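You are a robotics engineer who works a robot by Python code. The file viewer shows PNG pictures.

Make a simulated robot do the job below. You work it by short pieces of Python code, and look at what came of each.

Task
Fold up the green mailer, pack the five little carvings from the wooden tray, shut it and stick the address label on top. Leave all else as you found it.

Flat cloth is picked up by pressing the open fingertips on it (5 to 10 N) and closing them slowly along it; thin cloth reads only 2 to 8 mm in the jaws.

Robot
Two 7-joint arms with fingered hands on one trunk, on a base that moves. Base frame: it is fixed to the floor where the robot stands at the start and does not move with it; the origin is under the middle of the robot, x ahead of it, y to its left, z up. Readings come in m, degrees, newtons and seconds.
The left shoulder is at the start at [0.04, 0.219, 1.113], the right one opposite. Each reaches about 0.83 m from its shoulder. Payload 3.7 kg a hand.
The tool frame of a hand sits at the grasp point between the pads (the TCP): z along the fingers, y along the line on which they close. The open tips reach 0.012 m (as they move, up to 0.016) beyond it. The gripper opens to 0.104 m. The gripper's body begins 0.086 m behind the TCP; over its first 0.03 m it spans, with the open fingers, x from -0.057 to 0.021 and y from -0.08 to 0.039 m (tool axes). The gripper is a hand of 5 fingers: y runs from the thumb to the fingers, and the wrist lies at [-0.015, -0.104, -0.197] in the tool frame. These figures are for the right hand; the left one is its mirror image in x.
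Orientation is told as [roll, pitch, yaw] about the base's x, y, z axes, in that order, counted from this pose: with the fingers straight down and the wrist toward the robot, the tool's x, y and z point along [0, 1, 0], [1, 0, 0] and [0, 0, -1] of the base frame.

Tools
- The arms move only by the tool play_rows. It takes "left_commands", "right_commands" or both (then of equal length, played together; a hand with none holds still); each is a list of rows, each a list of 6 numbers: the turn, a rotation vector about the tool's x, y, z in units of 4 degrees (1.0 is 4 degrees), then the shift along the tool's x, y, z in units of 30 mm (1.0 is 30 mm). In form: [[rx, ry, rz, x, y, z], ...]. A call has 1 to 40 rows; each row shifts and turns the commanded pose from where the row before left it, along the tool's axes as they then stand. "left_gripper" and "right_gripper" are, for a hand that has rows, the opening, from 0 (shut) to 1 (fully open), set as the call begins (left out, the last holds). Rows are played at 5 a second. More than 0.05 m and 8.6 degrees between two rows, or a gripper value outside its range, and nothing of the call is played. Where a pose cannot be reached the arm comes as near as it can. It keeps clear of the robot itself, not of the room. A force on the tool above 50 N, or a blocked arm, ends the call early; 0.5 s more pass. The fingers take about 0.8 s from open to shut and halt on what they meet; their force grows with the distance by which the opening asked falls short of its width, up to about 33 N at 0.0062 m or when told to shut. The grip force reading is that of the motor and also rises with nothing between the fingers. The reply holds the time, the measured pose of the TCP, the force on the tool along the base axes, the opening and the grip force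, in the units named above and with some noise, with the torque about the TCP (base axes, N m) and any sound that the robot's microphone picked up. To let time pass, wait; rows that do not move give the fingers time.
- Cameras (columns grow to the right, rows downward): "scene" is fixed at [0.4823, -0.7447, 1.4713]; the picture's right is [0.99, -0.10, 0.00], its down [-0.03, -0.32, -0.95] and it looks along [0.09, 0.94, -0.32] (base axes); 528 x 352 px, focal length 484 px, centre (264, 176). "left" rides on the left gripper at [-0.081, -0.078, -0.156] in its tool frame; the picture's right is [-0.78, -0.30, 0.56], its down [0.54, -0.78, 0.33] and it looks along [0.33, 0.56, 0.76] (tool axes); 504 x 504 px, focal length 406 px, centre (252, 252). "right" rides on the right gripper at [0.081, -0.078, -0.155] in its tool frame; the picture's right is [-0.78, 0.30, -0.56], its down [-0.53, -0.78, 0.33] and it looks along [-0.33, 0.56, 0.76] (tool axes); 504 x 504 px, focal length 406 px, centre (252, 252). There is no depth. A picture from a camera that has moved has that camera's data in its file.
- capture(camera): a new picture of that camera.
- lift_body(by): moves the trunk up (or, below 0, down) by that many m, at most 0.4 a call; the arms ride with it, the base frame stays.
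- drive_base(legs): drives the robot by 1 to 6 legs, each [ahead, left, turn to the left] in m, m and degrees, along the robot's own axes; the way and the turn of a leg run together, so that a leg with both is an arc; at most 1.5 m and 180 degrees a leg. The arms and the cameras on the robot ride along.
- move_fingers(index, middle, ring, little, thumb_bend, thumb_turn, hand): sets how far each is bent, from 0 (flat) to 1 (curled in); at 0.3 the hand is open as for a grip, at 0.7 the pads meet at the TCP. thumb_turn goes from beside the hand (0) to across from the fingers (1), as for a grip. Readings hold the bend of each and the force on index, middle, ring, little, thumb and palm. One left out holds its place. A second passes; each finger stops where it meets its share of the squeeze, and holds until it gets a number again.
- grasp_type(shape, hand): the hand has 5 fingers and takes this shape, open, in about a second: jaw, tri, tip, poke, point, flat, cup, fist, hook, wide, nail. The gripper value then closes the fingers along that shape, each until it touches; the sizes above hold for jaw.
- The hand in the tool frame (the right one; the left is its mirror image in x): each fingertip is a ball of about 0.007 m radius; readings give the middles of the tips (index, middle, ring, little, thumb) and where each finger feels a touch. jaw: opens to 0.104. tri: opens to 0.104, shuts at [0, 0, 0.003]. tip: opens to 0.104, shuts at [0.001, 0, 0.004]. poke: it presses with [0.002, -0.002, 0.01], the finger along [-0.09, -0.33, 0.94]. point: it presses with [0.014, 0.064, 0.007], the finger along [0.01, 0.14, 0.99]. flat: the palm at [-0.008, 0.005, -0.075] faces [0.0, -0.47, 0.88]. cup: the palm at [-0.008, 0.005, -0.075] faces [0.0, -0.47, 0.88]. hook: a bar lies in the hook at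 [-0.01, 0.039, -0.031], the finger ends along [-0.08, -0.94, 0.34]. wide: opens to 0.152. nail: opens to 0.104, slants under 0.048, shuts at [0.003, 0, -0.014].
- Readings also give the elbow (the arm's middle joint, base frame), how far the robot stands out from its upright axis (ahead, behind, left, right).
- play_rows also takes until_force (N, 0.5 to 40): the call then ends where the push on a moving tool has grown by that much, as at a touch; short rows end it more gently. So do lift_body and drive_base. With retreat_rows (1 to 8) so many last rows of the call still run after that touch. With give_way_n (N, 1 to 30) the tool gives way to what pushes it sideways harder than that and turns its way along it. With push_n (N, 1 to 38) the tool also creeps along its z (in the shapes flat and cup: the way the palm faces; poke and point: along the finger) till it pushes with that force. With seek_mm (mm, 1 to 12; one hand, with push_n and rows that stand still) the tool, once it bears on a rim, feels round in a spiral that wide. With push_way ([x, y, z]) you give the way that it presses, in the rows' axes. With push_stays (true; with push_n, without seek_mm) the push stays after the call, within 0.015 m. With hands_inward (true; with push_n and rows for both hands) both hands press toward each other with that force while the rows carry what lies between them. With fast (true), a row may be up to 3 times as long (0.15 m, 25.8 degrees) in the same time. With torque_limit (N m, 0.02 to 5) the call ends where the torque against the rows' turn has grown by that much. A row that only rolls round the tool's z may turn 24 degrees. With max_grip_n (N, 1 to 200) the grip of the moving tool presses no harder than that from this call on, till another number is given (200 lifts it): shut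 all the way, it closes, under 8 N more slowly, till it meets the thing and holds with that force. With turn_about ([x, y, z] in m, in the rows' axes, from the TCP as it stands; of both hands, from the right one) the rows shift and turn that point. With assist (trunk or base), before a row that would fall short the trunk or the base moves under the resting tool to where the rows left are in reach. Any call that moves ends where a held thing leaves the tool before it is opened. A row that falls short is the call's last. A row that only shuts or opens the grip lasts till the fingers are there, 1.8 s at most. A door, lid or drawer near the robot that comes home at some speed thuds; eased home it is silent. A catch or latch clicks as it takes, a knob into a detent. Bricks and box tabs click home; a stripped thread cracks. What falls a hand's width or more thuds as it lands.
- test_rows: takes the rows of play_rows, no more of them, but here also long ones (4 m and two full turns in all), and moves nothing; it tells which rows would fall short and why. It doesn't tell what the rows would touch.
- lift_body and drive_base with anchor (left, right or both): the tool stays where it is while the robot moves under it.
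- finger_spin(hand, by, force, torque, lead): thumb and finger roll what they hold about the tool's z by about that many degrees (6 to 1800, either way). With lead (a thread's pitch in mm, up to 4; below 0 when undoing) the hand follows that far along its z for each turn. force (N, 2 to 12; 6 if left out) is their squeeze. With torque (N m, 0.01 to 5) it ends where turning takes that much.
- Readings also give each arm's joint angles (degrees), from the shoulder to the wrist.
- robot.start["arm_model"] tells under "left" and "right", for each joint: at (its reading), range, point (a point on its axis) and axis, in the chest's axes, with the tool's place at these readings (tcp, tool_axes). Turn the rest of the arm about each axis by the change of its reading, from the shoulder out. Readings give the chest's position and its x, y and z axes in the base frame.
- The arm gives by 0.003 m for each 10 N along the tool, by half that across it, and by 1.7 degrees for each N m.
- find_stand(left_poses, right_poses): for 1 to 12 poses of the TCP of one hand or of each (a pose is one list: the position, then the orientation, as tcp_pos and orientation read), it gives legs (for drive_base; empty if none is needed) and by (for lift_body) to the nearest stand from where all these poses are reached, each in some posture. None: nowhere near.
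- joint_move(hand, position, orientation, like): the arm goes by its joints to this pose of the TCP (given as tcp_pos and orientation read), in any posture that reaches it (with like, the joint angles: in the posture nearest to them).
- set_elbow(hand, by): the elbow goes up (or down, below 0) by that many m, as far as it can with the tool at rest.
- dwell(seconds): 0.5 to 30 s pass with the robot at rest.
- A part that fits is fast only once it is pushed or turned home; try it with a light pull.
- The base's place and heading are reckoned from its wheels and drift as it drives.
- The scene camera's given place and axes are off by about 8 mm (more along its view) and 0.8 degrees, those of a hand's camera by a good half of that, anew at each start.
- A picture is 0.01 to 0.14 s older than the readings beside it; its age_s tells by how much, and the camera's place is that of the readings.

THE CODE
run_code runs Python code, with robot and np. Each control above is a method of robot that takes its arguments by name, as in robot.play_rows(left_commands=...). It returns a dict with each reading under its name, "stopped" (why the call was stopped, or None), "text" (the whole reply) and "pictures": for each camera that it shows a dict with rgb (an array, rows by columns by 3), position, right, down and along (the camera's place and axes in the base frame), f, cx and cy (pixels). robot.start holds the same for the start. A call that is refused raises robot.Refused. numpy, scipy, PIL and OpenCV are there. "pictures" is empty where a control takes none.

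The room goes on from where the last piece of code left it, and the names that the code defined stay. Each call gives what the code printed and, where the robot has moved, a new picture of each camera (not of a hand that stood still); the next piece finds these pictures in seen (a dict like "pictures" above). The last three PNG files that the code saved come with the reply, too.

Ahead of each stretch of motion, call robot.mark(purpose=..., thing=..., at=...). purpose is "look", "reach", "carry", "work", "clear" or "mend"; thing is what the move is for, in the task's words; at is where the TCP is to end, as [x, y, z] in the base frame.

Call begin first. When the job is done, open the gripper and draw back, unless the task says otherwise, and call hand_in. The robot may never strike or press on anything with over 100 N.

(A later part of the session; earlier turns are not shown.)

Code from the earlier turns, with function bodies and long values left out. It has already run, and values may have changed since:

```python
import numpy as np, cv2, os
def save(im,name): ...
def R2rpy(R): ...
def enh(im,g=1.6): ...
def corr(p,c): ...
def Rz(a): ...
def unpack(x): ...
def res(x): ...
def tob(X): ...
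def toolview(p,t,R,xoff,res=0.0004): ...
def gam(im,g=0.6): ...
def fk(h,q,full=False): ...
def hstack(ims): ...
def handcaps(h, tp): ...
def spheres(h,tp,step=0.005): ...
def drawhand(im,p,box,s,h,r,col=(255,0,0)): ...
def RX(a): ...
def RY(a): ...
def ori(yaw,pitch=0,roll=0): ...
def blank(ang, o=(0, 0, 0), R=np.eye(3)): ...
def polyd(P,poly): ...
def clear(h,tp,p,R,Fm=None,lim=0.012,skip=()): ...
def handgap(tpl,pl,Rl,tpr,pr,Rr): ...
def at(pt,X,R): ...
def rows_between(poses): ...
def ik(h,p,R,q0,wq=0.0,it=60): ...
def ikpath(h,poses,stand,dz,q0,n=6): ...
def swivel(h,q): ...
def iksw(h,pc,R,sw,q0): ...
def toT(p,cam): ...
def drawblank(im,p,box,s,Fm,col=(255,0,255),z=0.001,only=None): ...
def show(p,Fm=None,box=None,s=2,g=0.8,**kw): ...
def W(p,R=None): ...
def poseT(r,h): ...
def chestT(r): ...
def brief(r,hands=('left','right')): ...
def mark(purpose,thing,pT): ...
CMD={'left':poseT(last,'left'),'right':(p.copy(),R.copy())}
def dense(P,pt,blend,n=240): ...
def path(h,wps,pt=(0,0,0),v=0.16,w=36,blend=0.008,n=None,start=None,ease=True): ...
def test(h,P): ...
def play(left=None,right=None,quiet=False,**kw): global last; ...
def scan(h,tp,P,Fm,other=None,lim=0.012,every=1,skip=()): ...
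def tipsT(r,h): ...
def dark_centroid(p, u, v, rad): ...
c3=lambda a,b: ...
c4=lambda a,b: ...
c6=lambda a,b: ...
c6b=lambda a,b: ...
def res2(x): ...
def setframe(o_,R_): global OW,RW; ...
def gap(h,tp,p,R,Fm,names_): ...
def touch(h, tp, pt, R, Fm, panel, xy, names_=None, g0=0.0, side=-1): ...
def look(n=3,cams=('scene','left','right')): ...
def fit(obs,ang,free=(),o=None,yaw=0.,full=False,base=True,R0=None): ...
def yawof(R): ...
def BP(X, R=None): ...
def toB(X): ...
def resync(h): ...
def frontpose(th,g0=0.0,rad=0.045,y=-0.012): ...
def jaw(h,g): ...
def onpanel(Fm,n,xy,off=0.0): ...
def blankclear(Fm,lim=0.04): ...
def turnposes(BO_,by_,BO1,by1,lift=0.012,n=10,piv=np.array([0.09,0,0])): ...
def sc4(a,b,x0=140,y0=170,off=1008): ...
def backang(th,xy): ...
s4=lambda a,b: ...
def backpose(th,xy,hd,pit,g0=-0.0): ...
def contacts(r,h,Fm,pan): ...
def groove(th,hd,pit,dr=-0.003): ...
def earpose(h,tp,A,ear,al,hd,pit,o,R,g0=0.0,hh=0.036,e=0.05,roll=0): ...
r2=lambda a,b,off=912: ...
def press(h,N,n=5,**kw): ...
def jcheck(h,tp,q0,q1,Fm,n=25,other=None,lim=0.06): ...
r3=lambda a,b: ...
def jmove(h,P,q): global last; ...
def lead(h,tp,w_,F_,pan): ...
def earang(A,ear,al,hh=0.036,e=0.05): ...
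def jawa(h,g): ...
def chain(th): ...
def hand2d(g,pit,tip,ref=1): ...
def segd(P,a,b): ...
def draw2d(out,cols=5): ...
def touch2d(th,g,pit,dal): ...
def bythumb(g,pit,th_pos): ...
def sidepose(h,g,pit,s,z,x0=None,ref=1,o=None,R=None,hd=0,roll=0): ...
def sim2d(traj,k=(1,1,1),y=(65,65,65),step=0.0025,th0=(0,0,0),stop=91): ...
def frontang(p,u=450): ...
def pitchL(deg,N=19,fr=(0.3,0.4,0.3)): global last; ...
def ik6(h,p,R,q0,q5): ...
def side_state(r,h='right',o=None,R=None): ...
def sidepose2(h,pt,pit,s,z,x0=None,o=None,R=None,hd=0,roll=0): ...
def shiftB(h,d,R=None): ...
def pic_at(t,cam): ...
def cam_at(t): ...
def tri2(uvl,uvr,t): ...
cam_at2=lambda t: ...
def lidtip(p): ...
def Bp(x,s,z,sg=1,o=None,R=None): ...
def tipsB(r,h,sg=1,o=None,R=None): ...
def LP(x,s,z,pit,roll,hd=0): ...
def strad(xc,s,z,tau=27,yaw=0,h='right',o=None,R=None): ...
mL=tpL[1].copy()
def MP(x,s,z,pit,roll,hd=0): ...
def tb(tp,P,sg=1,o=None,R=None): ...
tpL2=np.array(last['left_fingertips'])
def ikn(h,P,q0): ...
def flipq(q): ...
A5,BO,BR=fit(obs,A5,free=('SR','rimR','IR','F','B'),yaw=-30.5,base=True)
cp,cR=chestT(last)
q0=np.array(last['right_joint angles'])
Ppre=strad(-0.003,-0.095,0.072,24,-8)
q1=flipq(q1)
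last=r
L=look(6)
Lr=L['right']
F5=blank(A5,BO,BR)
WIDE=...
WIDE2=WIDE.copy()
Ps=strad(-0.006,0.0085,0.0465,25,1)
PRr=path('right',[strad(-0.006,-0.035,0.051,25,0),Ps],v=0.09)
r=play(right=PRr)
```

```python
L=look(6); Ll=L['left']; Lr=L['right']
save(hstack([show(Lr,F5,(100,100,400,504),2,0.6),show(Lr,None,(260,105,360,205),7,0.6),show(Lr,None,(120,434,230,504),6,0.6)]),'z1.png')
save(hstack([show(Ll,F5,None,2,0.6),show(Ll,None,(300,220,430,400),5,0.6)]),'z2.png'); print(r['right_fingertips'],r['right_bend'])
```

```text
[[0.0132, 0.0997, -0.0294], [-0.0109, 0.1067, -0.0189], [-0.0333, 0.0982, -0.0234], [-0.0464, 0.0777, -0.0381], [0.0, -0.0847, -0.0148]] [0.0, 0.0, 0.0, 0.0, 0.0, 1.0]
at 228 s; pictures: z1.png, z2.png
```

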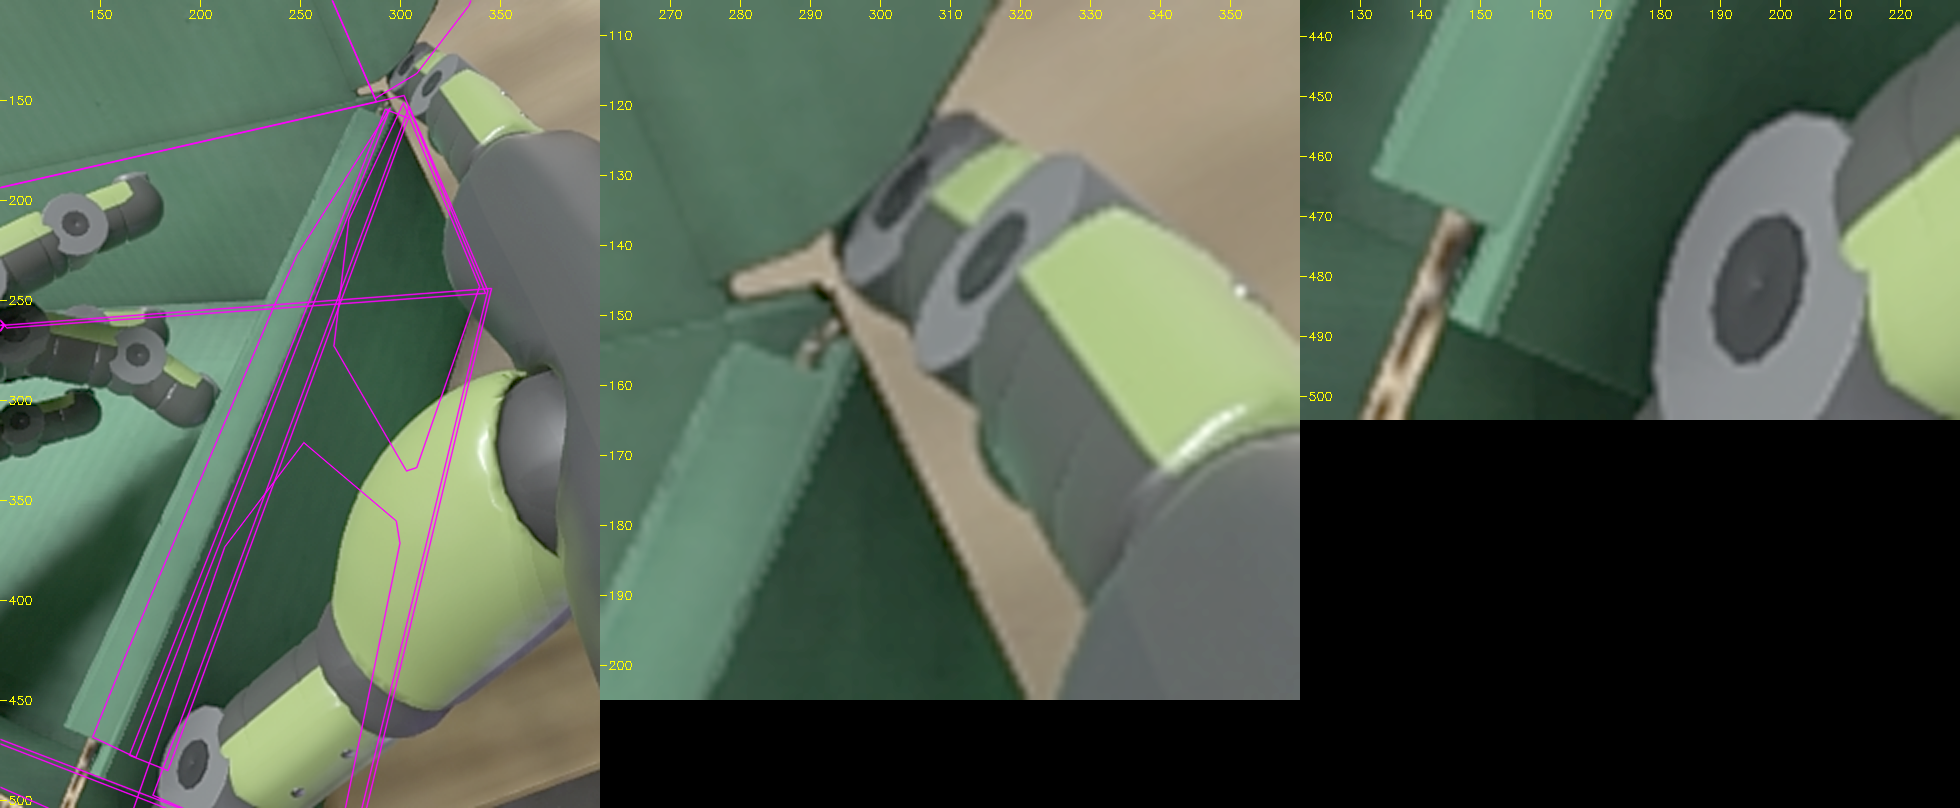

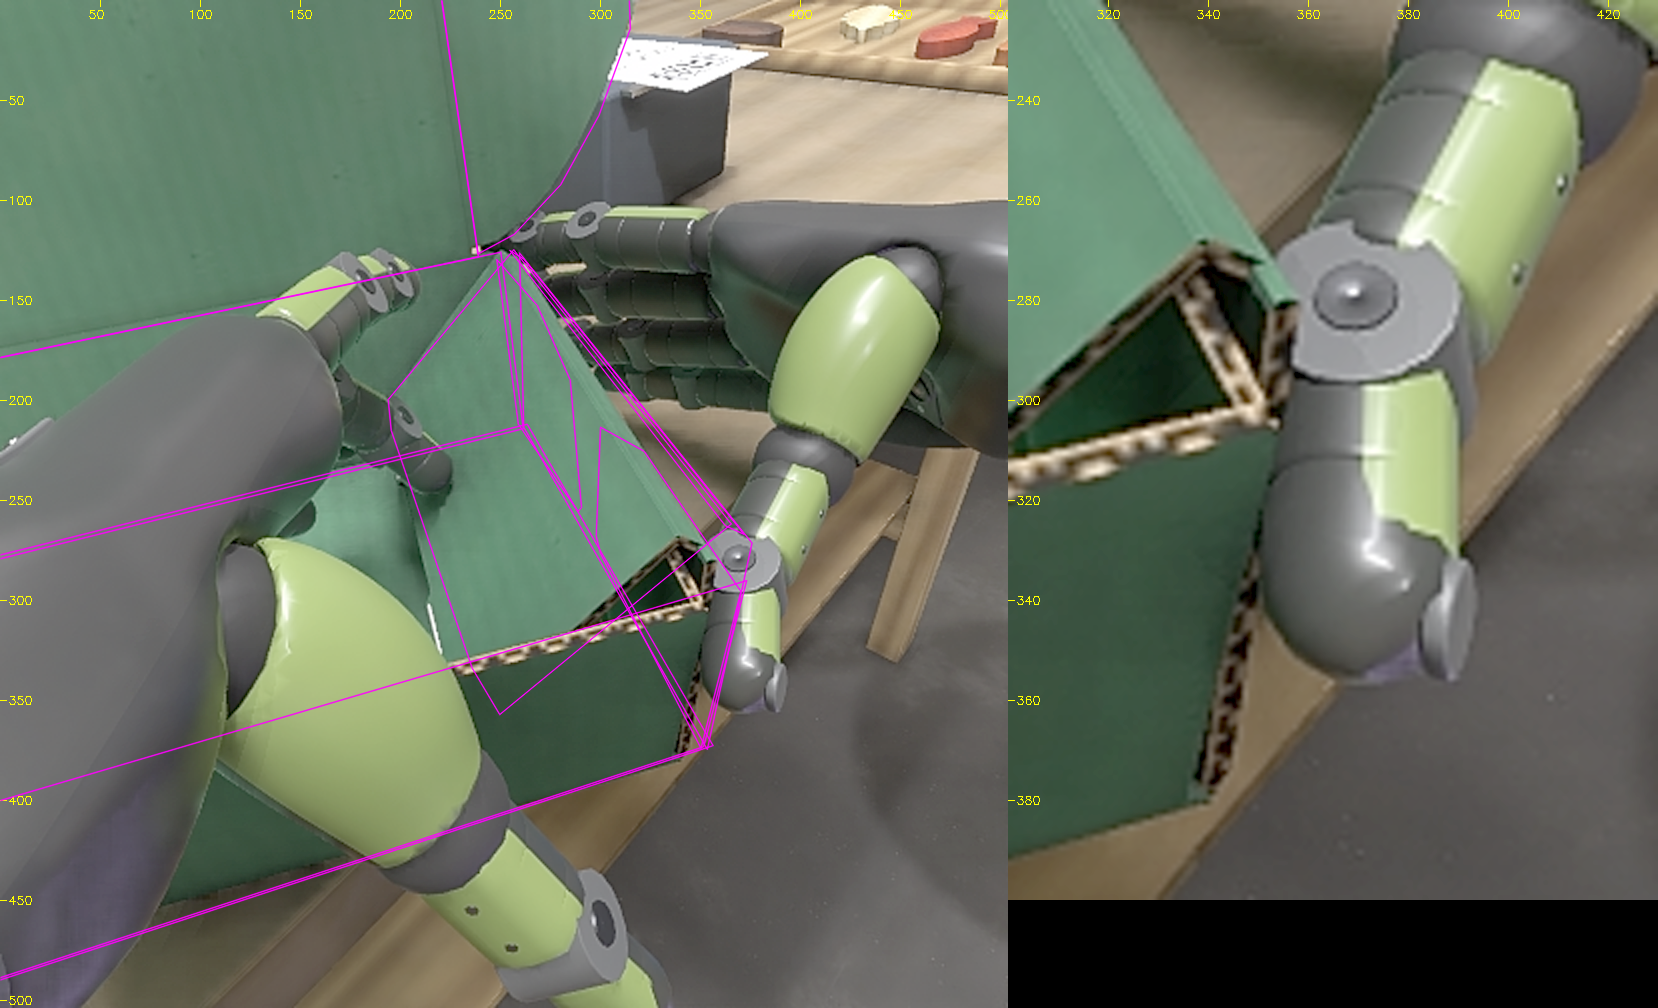

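```python
obs=[(Ll,'rimR',(-0.0725,-0.1875,0),(347.5,274.5)),(Ll,'rimR',(-0.0725,-0.1935,0),(340,270.5)),(Ll,'SR',(-0.076,-0.1875,0),(354.5,281.5)),(Ll,'SR',(-0.076,-0.117,0),(339.5,378.5)),
 (Ll,'F',(-0.144,-0.115,0),(350,302)),(Ll,'rimR',(0.0725,-0.1935,-0.001),(251,125.5)),(Ll,'B',(0.145,-0.1075,0.001),(236,127)),(Ll,'IR',(-0.028,-0.263,-0.001),(213.5,302)),
 (Lr,'SR',(-0.076,-0.1875,-0.001),(152.5,490)),(Lr,'rimR',(-0.0725,-0.1935,-0.001),(132,463.5)),(Lr,'rimR',(0.0725,-0.1935,-0.001),(279,154)),(Lr,'B',(0.145,-0.1075,0.001),(279,148)),(Lr,'SR',(0.076,-0.1875,-0.001),(297.5,154.5))]
A5,BO,BR=fit(obs,A5,free=('SR','rimR','IR','F','B'),yaw=-32.5,base=True); F5=blank(A5,BO,BR)
print(tipsB(last,'left'),tipsB(last,'right'))
Rp,t=F5['IR']; print('tip in IR frame',(tipsT(last,'left')[1]-t)@Rp)
save(hstack([show(Ll,F5,None,2,0.6)[:,:990],show(Lr,F5,None,2,0.6)[:,:990]]),'z2.png')
print('rel',R2rpy(BR.T@CMD['left'][1]),R2rpy(BR.T@CMD['right'][1]))
```

```text
fit o [-0.018   0.0102 -0.001 ] rpy [  0.    0.  -32.5] {'SR': 88.6, 'rimR': 47.6, 'IR': 90.0, 'F': 83.2, 'B': 81.1} res [-0.2 -1.  -2.4 -2.1 -3.3 -2.1 -1.4  2.1  0.8 -0.4 -3.1 -1.2 -2.4  1.9 -0.7  1.9 -0.7  0.   4.8  5.   3.3  0.2  4.1  2.7 -0.8  1.1]
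[[  28.4   40.6   89.1]
 [   3.4   42.5   44.9]
 [  22.1   65.5   49.7]
 [  -2.    80.8   44.7]
 [-130.4   34.    22.5]] [[ 95.2  -2.5  65.9]
 [102.2  -2.7  39.6]
 [ 94.5 -16.6  21.2]
 [ 75.  -36.6  15.5]
 [-89.3  -4.7  47.8]]
tip in IR frame [ 0.0034 -0.2418 -0.0089]
rel [-35.     -15.       1.9518] [65.      0.      3.1322]
at 228 s; pictures: z2.png
```

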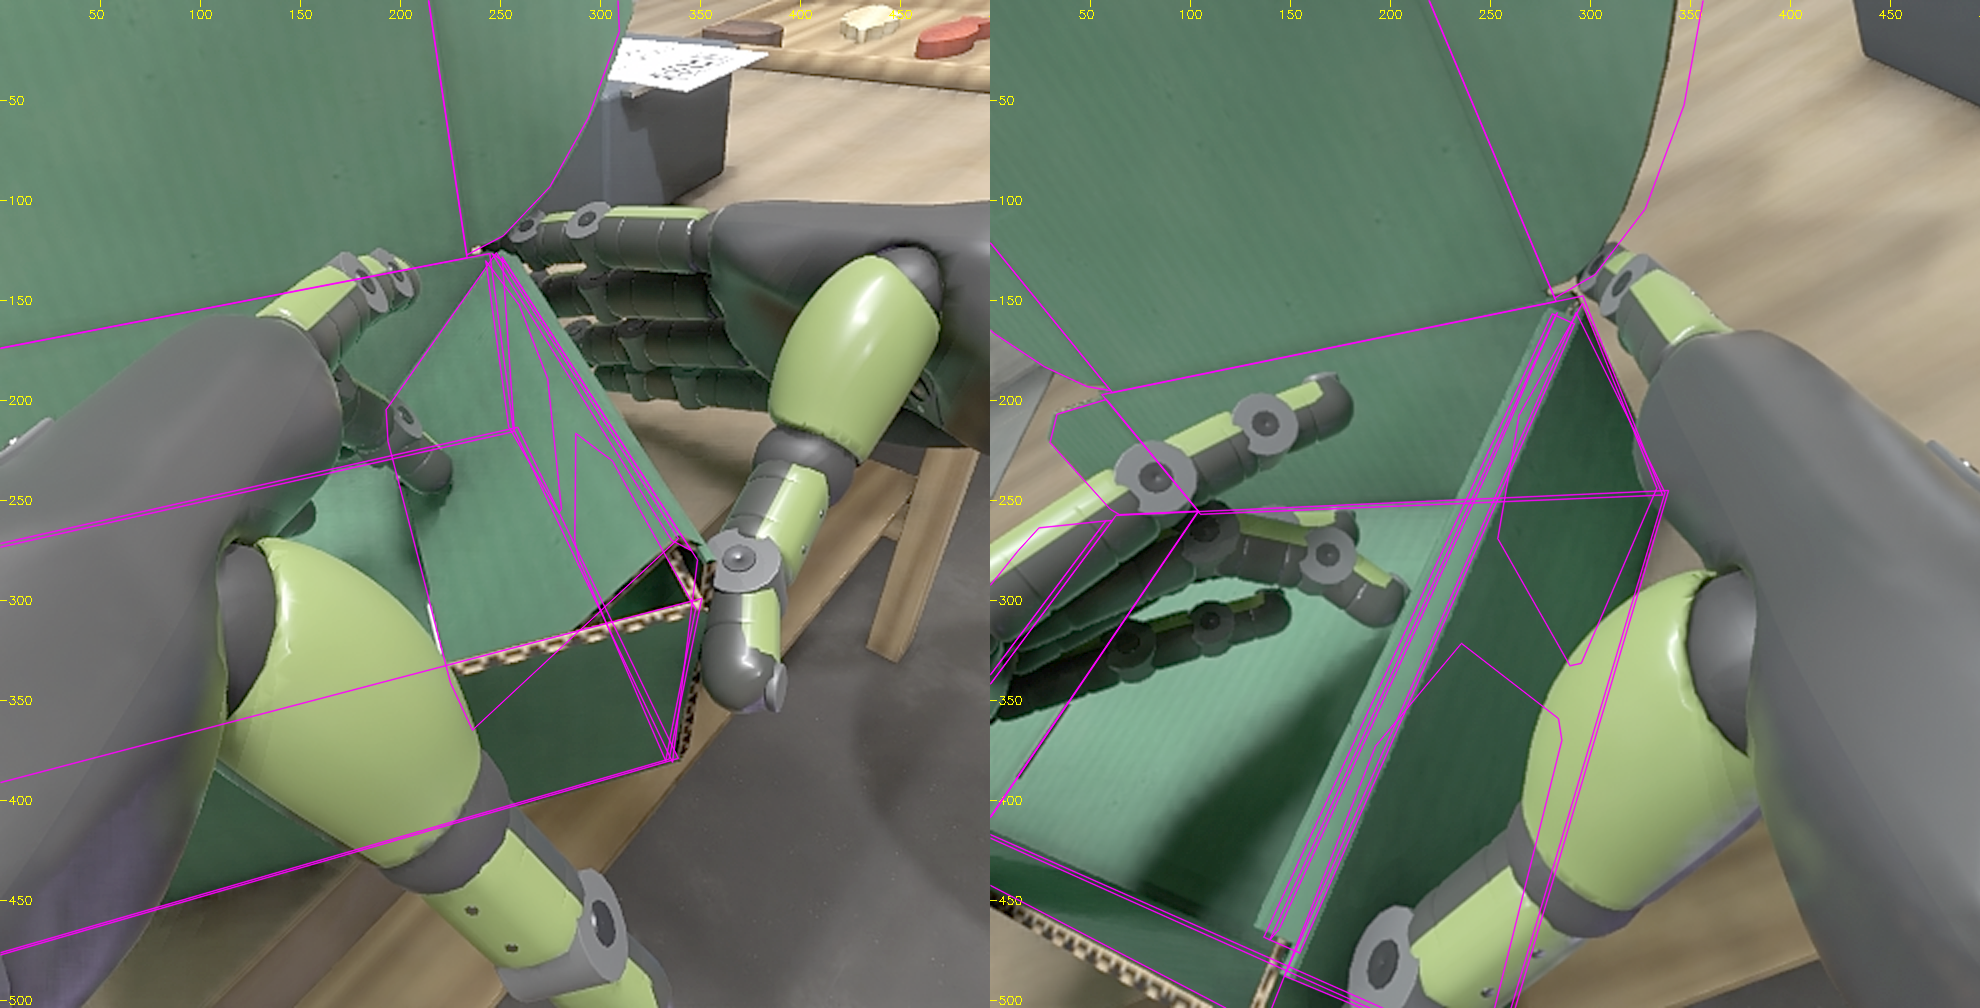

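```python
thW=WIDE[4].copy()
def CP(x,s,z,tau,yaw,h='right',o=None,R=None):
    R=BR if R is None else R; sg=1 if h=='right' else -1
    return at(thW,Bp(x,s,z,sg,o,R),R@ori(sg*yaw,0,sg*(90-tau)))
tpRc=np.array(last['right_fingertips']); tpRd=tpRc.copy(); tpRd[0]=[0.009,0.022,0.004]; tpRd[1]=[-0.011,0.022,0.005]
Pc=CP(-0.021,-0.0095,0.053,19,3)
PRr=path('right',[CP(-0.082,-0.016,0.049,24,3),CP(-0.035,-0.018,0.052,20,3),Pc],pt=thW,v=0.09,blend=0.004)
m0=(CMD['left'][0]+CMD['left'][1]@mL); Pl=at(mL,m0,BR@ori(-6,-5,-29))
PL=path('left',[Pl],pt=mL,n=len(PRr)-1)
for P,Q in zip(PRr,PL): print(clear('right',tpRc,*P,F5,0.006),'|',handgap(tpL2,*Q,tpRc,*P))
print(tb(tpRd,Pc),clear('right',tpRd,*Pc,blank(dict(A5,B=90,F=90),BO,BR),0.008),tb(tpL2,Pl)); print(test('right',PRr),test('left',PL))
```

```text
F:thumb 2 B:index 1 eFR:thumb 2 eBR:index 1 DR:index -2 SR:thumb 4 | (42, 'thumb', 'thumb')
F:thumb 3 B:index 6 eFR:thumb 4 DR:index 1 SR:thumb 5 | (48, 'thumb', 'thumb')
DR:index 6 | (59, 'thumb', 'thumb')
 | (72, 'thumb', 'thumb')
 | (64, 'middle', 'thumb')
 | (55, 'middle', 'thumb')
eFR:thumb 6 SR:thumb 2 | (46, 'middle', 'thumb')
eFR:thumb 3 SR:thumb -0 | (42, 'middle', 'thumb')
[[84, 17, 55], [85, 11, 36], [163, -19, 24], [143, -38, 17], [-21, -9, 53]] B:index 0 lid:index 7 eFR:thumb 3 eBR:middle 5 SR:thumb -0 IR:index 5 [[36, 31, 83], [3, 41, 44], [27, 61, 48], [5, 80, 49], [-131, 51, 45]]
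every row is in reach every row is in reach
at 228 s; pictures: scene
```

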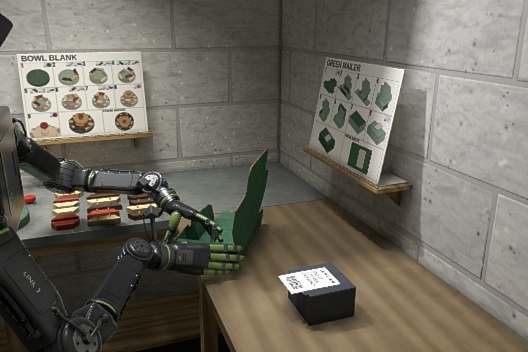

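```python
mark('mend','green mailer: front and back wall',Pc[0])
r=play(right=PRr,left=PL)
if not r['stopped']:
    r=robot.move_fingers(thumb_bend=0.53,hand='left'); last=r; print(r['stopped'],r['left_fingertips'][4],r['left_bend'],r['left_finger forces'])
    r=robot.move_fingers(index=0.58,middle=0.58,hand='right'); last=r; brief(r); print(r['right_fingertips'],r['right_bend'],r['left_bend'])
    print(tipsB(r,'left'),tipsB(r,'right'))
```

```text
t 230.1 stopped: None
  left T [-0.1088 -0.0233  0.0469] [-29.1  -4.8 -38.5] F [0.6 1.7 1. ] w 0.157 gf 0.7 ff [0.0, 1.8, 0.0, 0.1, 0.0, 0.0] q [40, 44, -47, 94, 88, -55, -3] elb [-0.38  0.29  0.19]
  right T [-0.0231 -0.1154  0.0482] [ 71.2   0.1 -29.5] F [-1.8 -1.7  0. ] w 0.1658 gf 0.7 ff [0.0, 0.1, 0.0, 0.0, 1.8, 0.0] q [29, 22, -57, 94, 156, 36, -39] elb [-0.39 -0.46  0.1 ]
  > left_touch: [-, [0.0079, 0.0645, 0.0109], -, -, -]
  > right_touch: [-, -, -, -, [0.0025, -0.0841, -0.0099]]
  > left joints allow a turn about the tool's z of: [100.0, -200.0]
  > right joints allow a turn about the tool's z of: [10.0, -20.0]
  off plan left [-1.3  1.7 -1. ] 0.2
  off plan right [ 0.1 -0.6  0.1] 0.2
None [-0.0035, -0.0417, 0.0042] [0.0, 0.29, 0.15, 0.31, 0.33, 0.99] [0.0, 1.7, 0.0, 0.0, 0.0, 0.0]
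t 232.5 stopped: None
  left T [-0.1088 -0.0233  0.047 ] [-29.1  -4.8 -38.5] F [1.5 1.4 1.9] w 0.128 gf 0.8 ff [0.0, 1.8, 0.0, 0.0, 0.1, 0.0] q [40, 44, -47, 95, 88, -55, -3] elb [-0.38  0.29  0.19]
  right T [-0.0232 -0.1152  0.0482] [ 71.2   0.  -29.5] F [-2.3 -2.1 -0.4] w 0.1187 gf 0.8 ff [0.0, 0.0, 0.0, 0.0, 2.0, 0.1] q [29, 22, -57, 94, 156, 36, -39] elb [-0.39 -0.46  0.1 ]
  > left_mean force: [1.19, 1.32, 1.01]
  > left_touch: [-, [0.0081, 0.0638, 0.0104], -, -, -]
  > right_mean force: [-1.29, -1.81, -0.02]
  > right_touch: [-, -, -, -, [0.0024, -0.0842, -0.0094]]
[[0.0077, 0.0488, 0.0023], [-0.0103, 0.0464, 0.0081], [-0.0333, 0.0982, -0.0234], [-0.0457, 0.0773, -0.0377], [0.0007, -0.0838, -0.0157]] [0.39, 0.38, 0.0, 0.0, 0.0, 1.0] [0.0, 0.29, 0.15, 0.31, 0.33, 0.99]
[[  34.5   32.    81.9]
 [   3.8   43.1   43.5]
 [  25.2   62.    46.9]
 [   2.8   80.4   47.8]
 [-102.4   40.4   41.3]] [[111.6  15.8  54.8]
 [109.2  15.4  35.9]
 [162.9 -19.   24.3]
 [143.  -37.6  17.1]
 [-19.8 -10.6  54. ]]
at 232 s; pictures: scene, right, left
```

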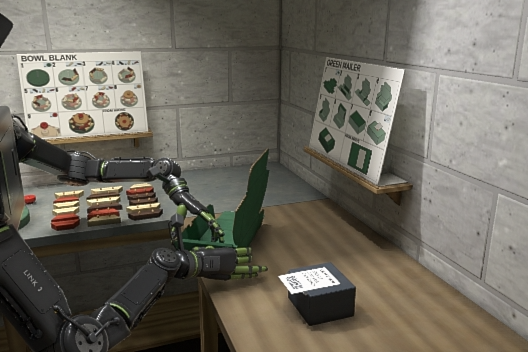

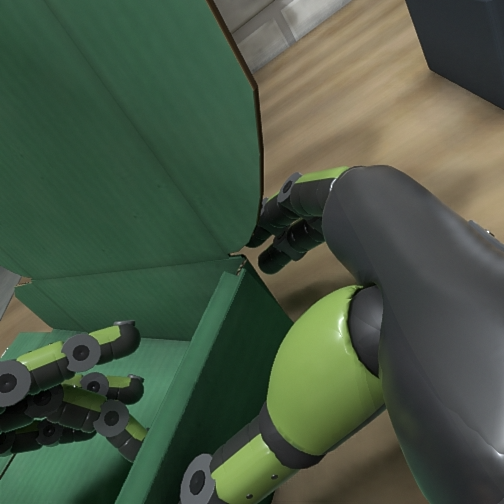

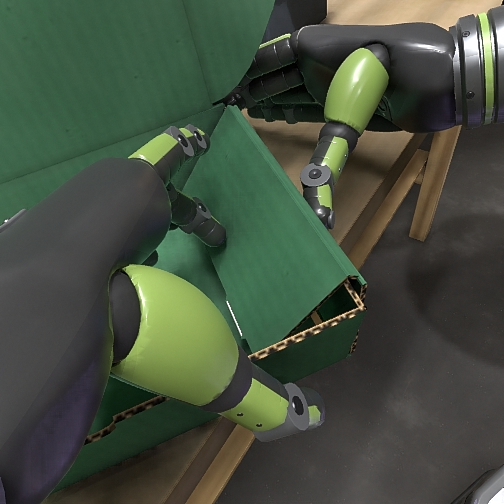

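```python
r=robot.move_fingers(thumb_bend=0.47,hand='left'); last=r; print(r['stopped'],r['left_fingertips'][4],r['left_bend'],r['left_finger forces'],r['right_bend'])
r=robot.move_fingers(index=0.58,middle=0.58,hand='right'); last=r; brief(r); print(r['right_fingertips'],r['right_bend'],r['left_bend'])
print(tipsB(r,'left'),tipsB(r,'right'))
```

```text
None [-0.0019, -0.049, 0.0029] [0.0, 0.3, 0.15, 0.31, 0.11, 1.0] [0.0, 1.5, 0.1, 0.1, 0.1, 0.1] [0.61, 0.57, 0.0, 0.0, 0.0, 1.0]
t 235.1 stopped: None
  left T [-0.109  -0.0233  0.047 ] [-29.1  -4.8 -38.5] F [-0.9  1.2  0.9] w 0.1325 gf 1.1 ff [0.1, 1.6, 0.0, 0.1, 0.0, 0.0] q [40, 44, -47, 95, 88, -55, -3] elb [-0.38  0.29  0.19]
  right T [-0.0225 -0.1147  0.0486] [ 71.2   0.1 -29.5] F [-0.9 -1.7 -0.3] w 0.0944 gf 0.6 ff [0.3, 0.0, 0.0, 0.0, 1.4, 0.1] q [29, 22, -57, 94, 156, 36, -39] elb [-0.39 -0.46  0.1 ]
  > left_mean force: [-0.03, 1.15, 1.14]
  > left_touch: [-, [0.0081, 0.0622, 0.0104], -, -, -]
  > right_mean force: [-0.24, -1.18, 0.12]
  > right_touch: [[0.0058, 0.017, 0.0039], -, -, -, [0.0021, -0.0844, -0.0106]]
[[0.0048, 0.0229, 0.0044], [-0.0111, 0.0241, 0.004], [-0.0333, 0.0982, -0.0234], [-0.0452, 0.0768, -0.0372], [-0.001, -0.0845, -0.016]] [0.58, 0.57, 0.0, 0.0, 0.0, 1.0] [0.0, 0.3, 0.15, 0.31, 0.11, 1.0]
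[[  34.3   31.8   81.9]
 [   1.6   41.8   42.8]
 [  25.    61.8   46.9]
 [   2.6   80.2   47.8]
 [-107.4   41.8   41.3]] [[ 85.9  16.2  51.7]
 [ 87.4  10.8  36.8]
 [163.2 -18.3  24.5]
 [142.7 -36.3  17.7]
 [-20.2 -10.7  53. ]]
at 235 s; pictures: scene, right, left
```

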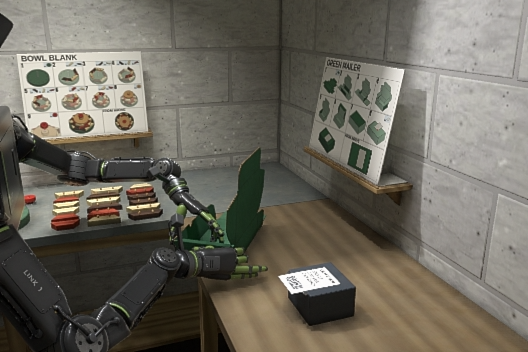

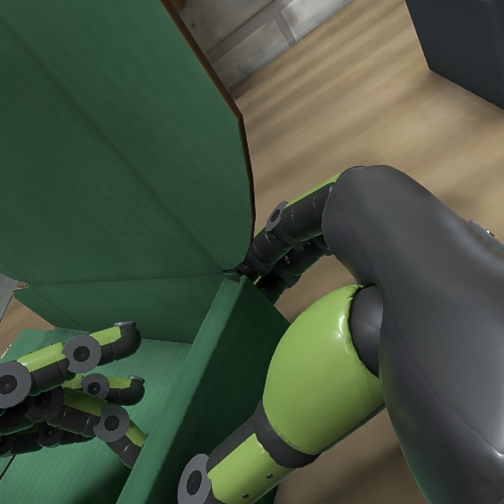

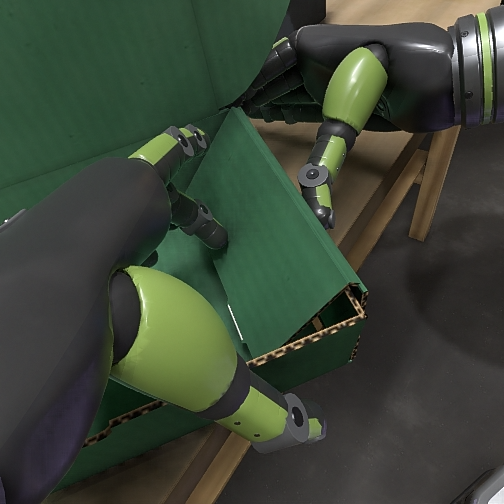

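```python
r=robot.move_fingers(thumb_bend=0.63,hand='left'); last=r; brief(r); print(r['left_fingertips'][4],r['left_bend'])
print(tipsB(r,'left'),tipsB(r,'right'))
L=look(5); Ll=L['left']; Lr=L['right']
save(hstack([show(Ll,F5,(180,80,420,460),3,0.6),show(Ll,None,(310,255,390,375),9,0.6)]),'z2.png'); print(lidtip(L['scene']))
```

```text
t 236.4 stopped: None
  left T [-0.109  -0.0232  0.0469] [-29.1  -4.8 -38.5] F [0.  0.8 0.4] w 0.1307 gf 0.5 ff [0.0, 1.6, 0.0, 0.0, 0.1, 0.1] q [40, 44, -47, 95, 88, -55, -3] elb [-0.38  0.29  0.19]
  right T [-0.0225 -0.1148  0.0484] [ 71.2   0.1 -29.6] F [ 0.9 -1.2  0.2] w 0.0957 gf 1.0 ff [0.3, 0.1, 0.0, 0.0, 1.3, 0.1] q [29, 22, -57, 94, 156, 36, -39] elb [-0.39 -0.46  0.1 ]
  > left_mean force: [-0.09, 1.27, 1.16]
  > left_touch: [-, [0.0082, 0.062, 0.0108], -, -, -]
  > right_mean force: [-0.15, -1.28, -0.16]
  > right_touch: [-, -, -, -, [0.0018, -0.0841, -0.0097]]
[0.0081, -0.0452, 0.0031] [0.0, 0.3, 0.15, 0.31, 0.32, 1.0]
[[  34.3   31.9   81.8]
 [   1.6   41.9   42.7]
 [  25.    61.9   46.8]
 [   2.6   80.3   47.7]
 [-102.4   50.1   36.5]] [[ 86.6  15.9  53. ]
 [ 87.5  10.7  36.6]
 [163.2 -18.5  24.3]
 [142.7 -36.5  17.5]
 [-20.1 -10.6  52.8]]
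[259.8 152.7]
at 236 s; pictures: scene, z2.png
```

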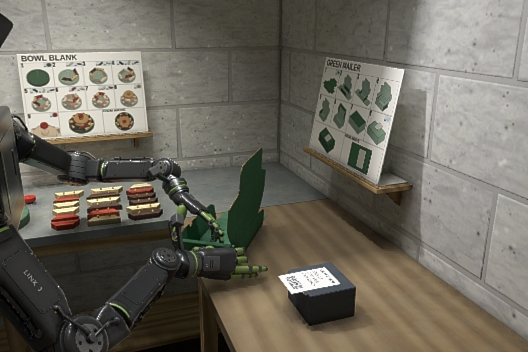

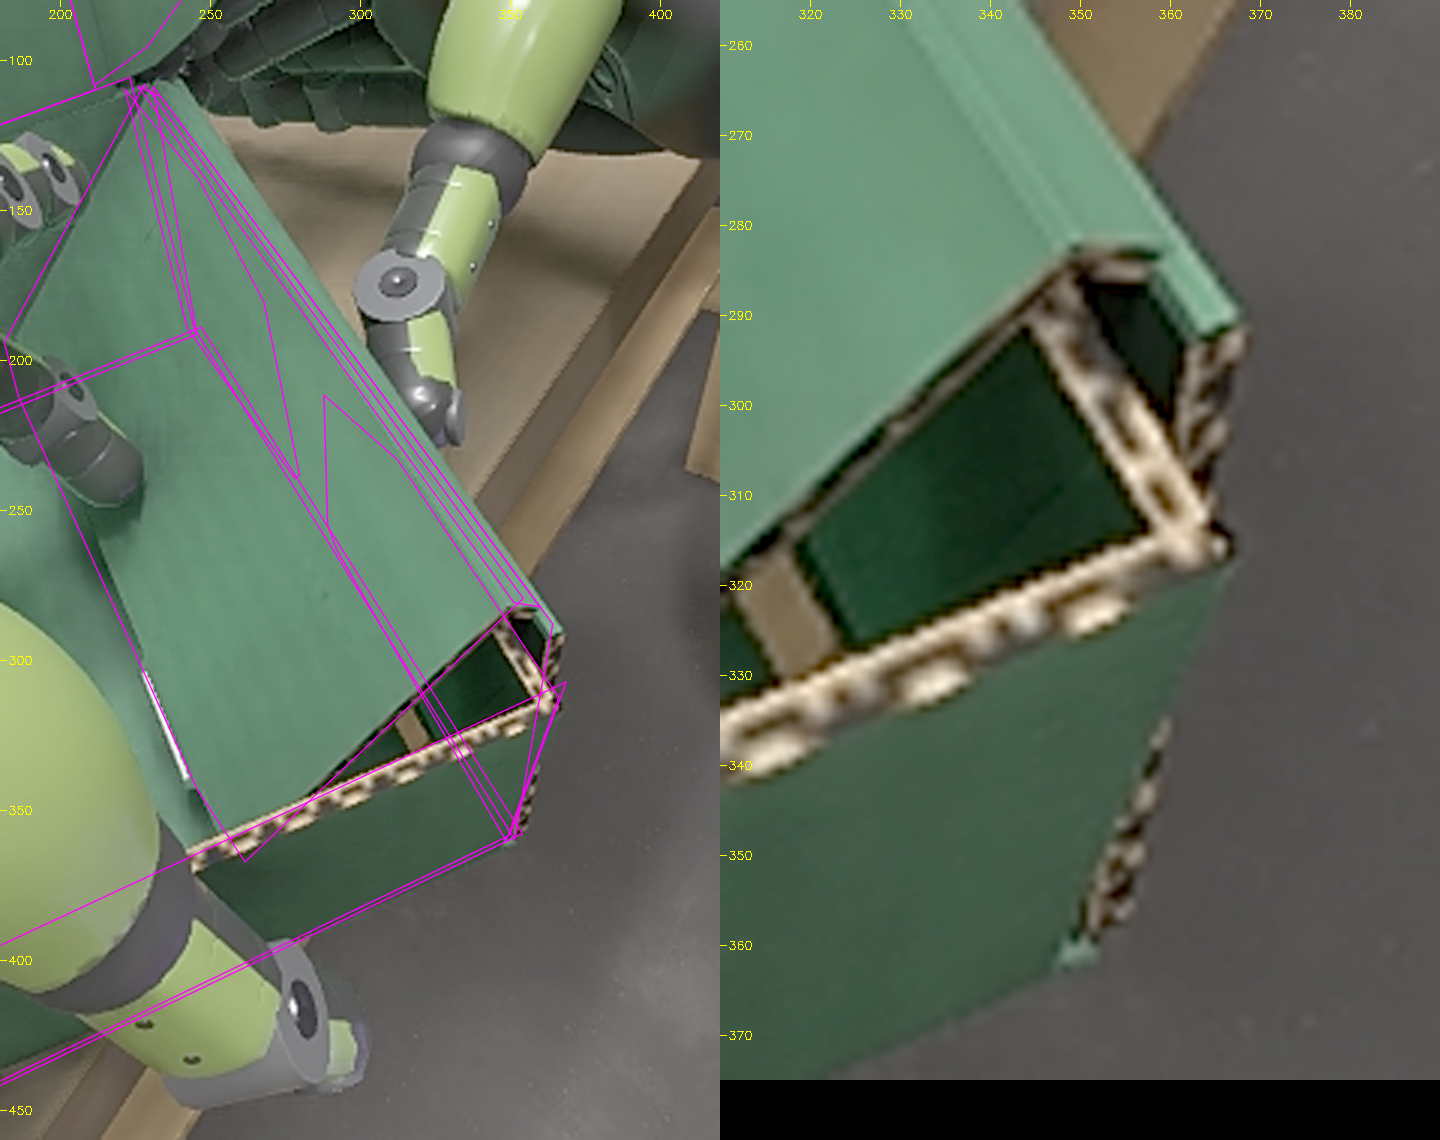

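```python
r=robot.dwell(seconds=0.5); last=r; print(r['text']); 
save(hstack([show(seen['left'] if False else L['left'],None,(80,240,380,504),3,0.6),show(L['scene'],None,(150,160,260,290),7,0.7)]),'z1.png')
```

```text
time: 236.9
left_tcp_pos: [0.4076, 0.4637, 0.8993]
left_orientation: [-29.1, -4.8, -24.3]
left_force: [-0.3, 0.5, -0.2]
left_mean force: [-0.44, 1.61, 0.9]
left_ft_torque: [-0.06, -0.05, 0.04]
left_grip_width: 0.1191
left_grasp_force: 1.2
left_shape: fingers
left_bend: [0.0, 0.3, 0.15, 0.31, 0.33, 0.99]
left_finger forces: [0.1, 1.2, 0.0, 0.0, 0.3, 0.1]
left_fingertips: [[-0.0117, 0.0959, -0.0243], [0.0116, 0.0592, 0.0041], [0.03, 0.0807, -0.0088], [0.0426, 0.0567, -0.0191], [-0.0024, -0.0339, 0.0053]]
left_touch: [-, [0.0079, 0.0621, 0.0117], -, -, [-0.0008, -0.0264, -0.0249]]
left_joint angles: [40.5, 44.3, -47.1, 94.6, 88.1, -55.0, -2.8]
left_elbow: [0.0655, 0.6993, 1.0404]
right_tcp_pos: [0.514, 0.3959, 0.9008]
right_orientation: [71.2, 0.1, -15.4]
right_force: [-0.6, -0.8, -0.2]
right_mean force: [-0.3, -0.96, 0.01]
right_ft_torque: [-0.01, 0.0, 0.08]
right_grip_width: 0.0957
right_grasp_force: 1.0
right_shape: fingers
right_bend: [0.57, 0.57, 0.0, 0.0, 0.0, 1.0]
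right_finger forces: [0.4, 0.0, 0.1, 0.0, 1.4, 0.0]
right_fingertips: [[0.0061, 0.0234, 0.0037], [-0.0111, 0.0241, 0.004], [-0.0333, 0.0982, -0.0234], [-0.0452, 0.0768, -0.0372], [-0.001, -0.0845, -0.016]]
right_touch: [[0.007, 0.0177, 0.0042], -, -, -, [0.0024, -0.0845, -0.0104]]
right_joint angles: [28.8, 21.5, -57.2, 94.3, 156.0, 36.5, -38.7]
right_elbow: [0.2367, -0.0271, 0.9495]
trunk travel left (down, up): [-0.449, 0.023]
robot x, y, heading: [-0.0249, 0.2355, 14.1]
stands out: [0.642, 0.307, 0.511, 0.394]
chest position: [-0.0247, 0.2349, 1.2112]
chest axes: [[0.9696, 0.2446, -0.0021], [-0.2446, 0.9696, -0.0009], [0.0018, 0.0013, 1.0]]
at 237 s; pictures: scene, left, z1.png
```

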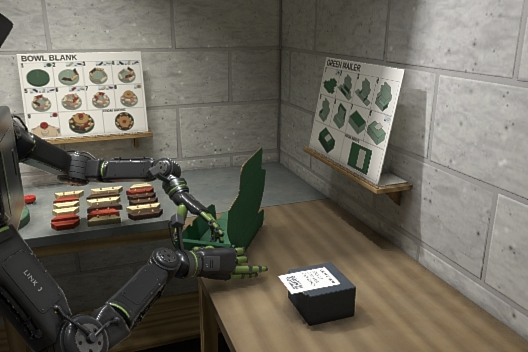

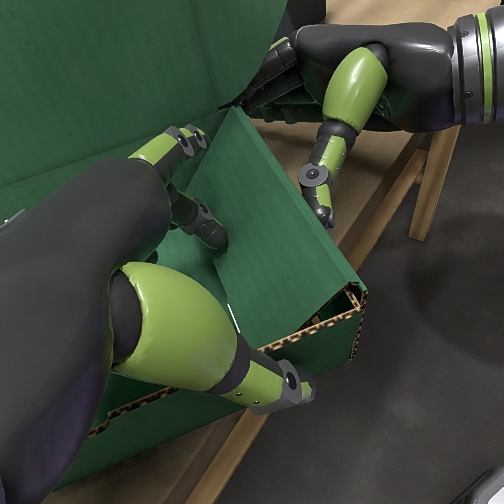

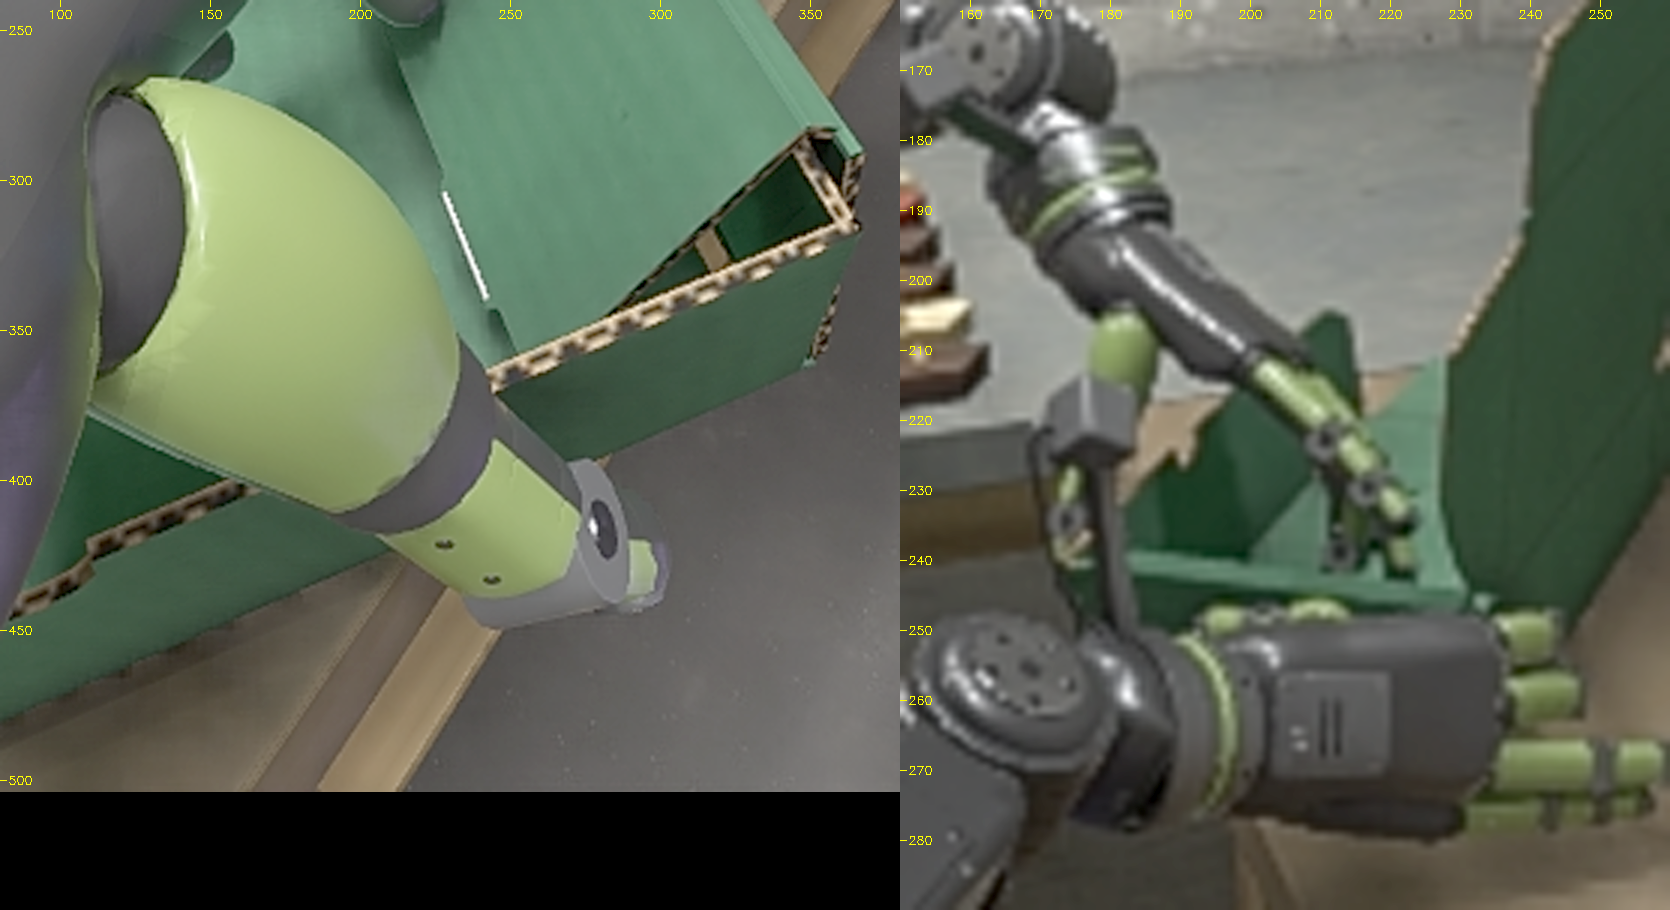

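```python
r=robot.dwell(seconds=0.8); last=r; brief(r); print(r['left_fingertips'][4],tipsB(r,'left')[4])
L=look(5); Ll=L['left']; Lr=L['right']
save(hstack([show(Ll,F5,(180,80,420,460),3,0.6),show(Ll,None,(310,255,390,375),9,0.6),show(Lr,None,(205,245,265,305),9,0.6)]),'z2.png'); print(lidtip(L['scene']))
```

```text
t 237.7 stopped: None
  left T [-0.109  -0.0232  0.0469] [-29.1  -4.8 -38.5] F [-0.1  1.3  1.8] w 0.1243 gf 0.6 ff [0.1, 1.5, 0.0, 0.1, 0.2, 0.0] q [40, 44, -47, 95, 88, -55, -3] elb [-0.38  0.29  0.19]
  right T [-0.0225 -0.1148  0.0484] [ 71.2   0.1 -29.6] F [ 0.7 -0.9  0. ] w 0.0956 gf 1.0 ff [0.5, 0.1, 0.0, 0.0, 1.3, 0.0] q [29, 22, -57, 94, 156, 36, -39] elb [-0.39 -0.46  0.1 ]
  > left_mean force: [-0.09, 1.22, 1.16]
  > left_touch: [-, [0.0078, 0.0621, 0.011], -, -, -]
  > right_mean force: [-0.42, -1.71, 0.18]
  > right_touch: [[0.0077, 0.0177, 0.0041], -, -, -, [0.0014, -0.0845, -0.01]]
[-0.0007, -0.0406, 0.0058] [-98.9  40.6  38.8]
[259.9 152.7]
at 238 s; pictures: scene, left, z2.png
```

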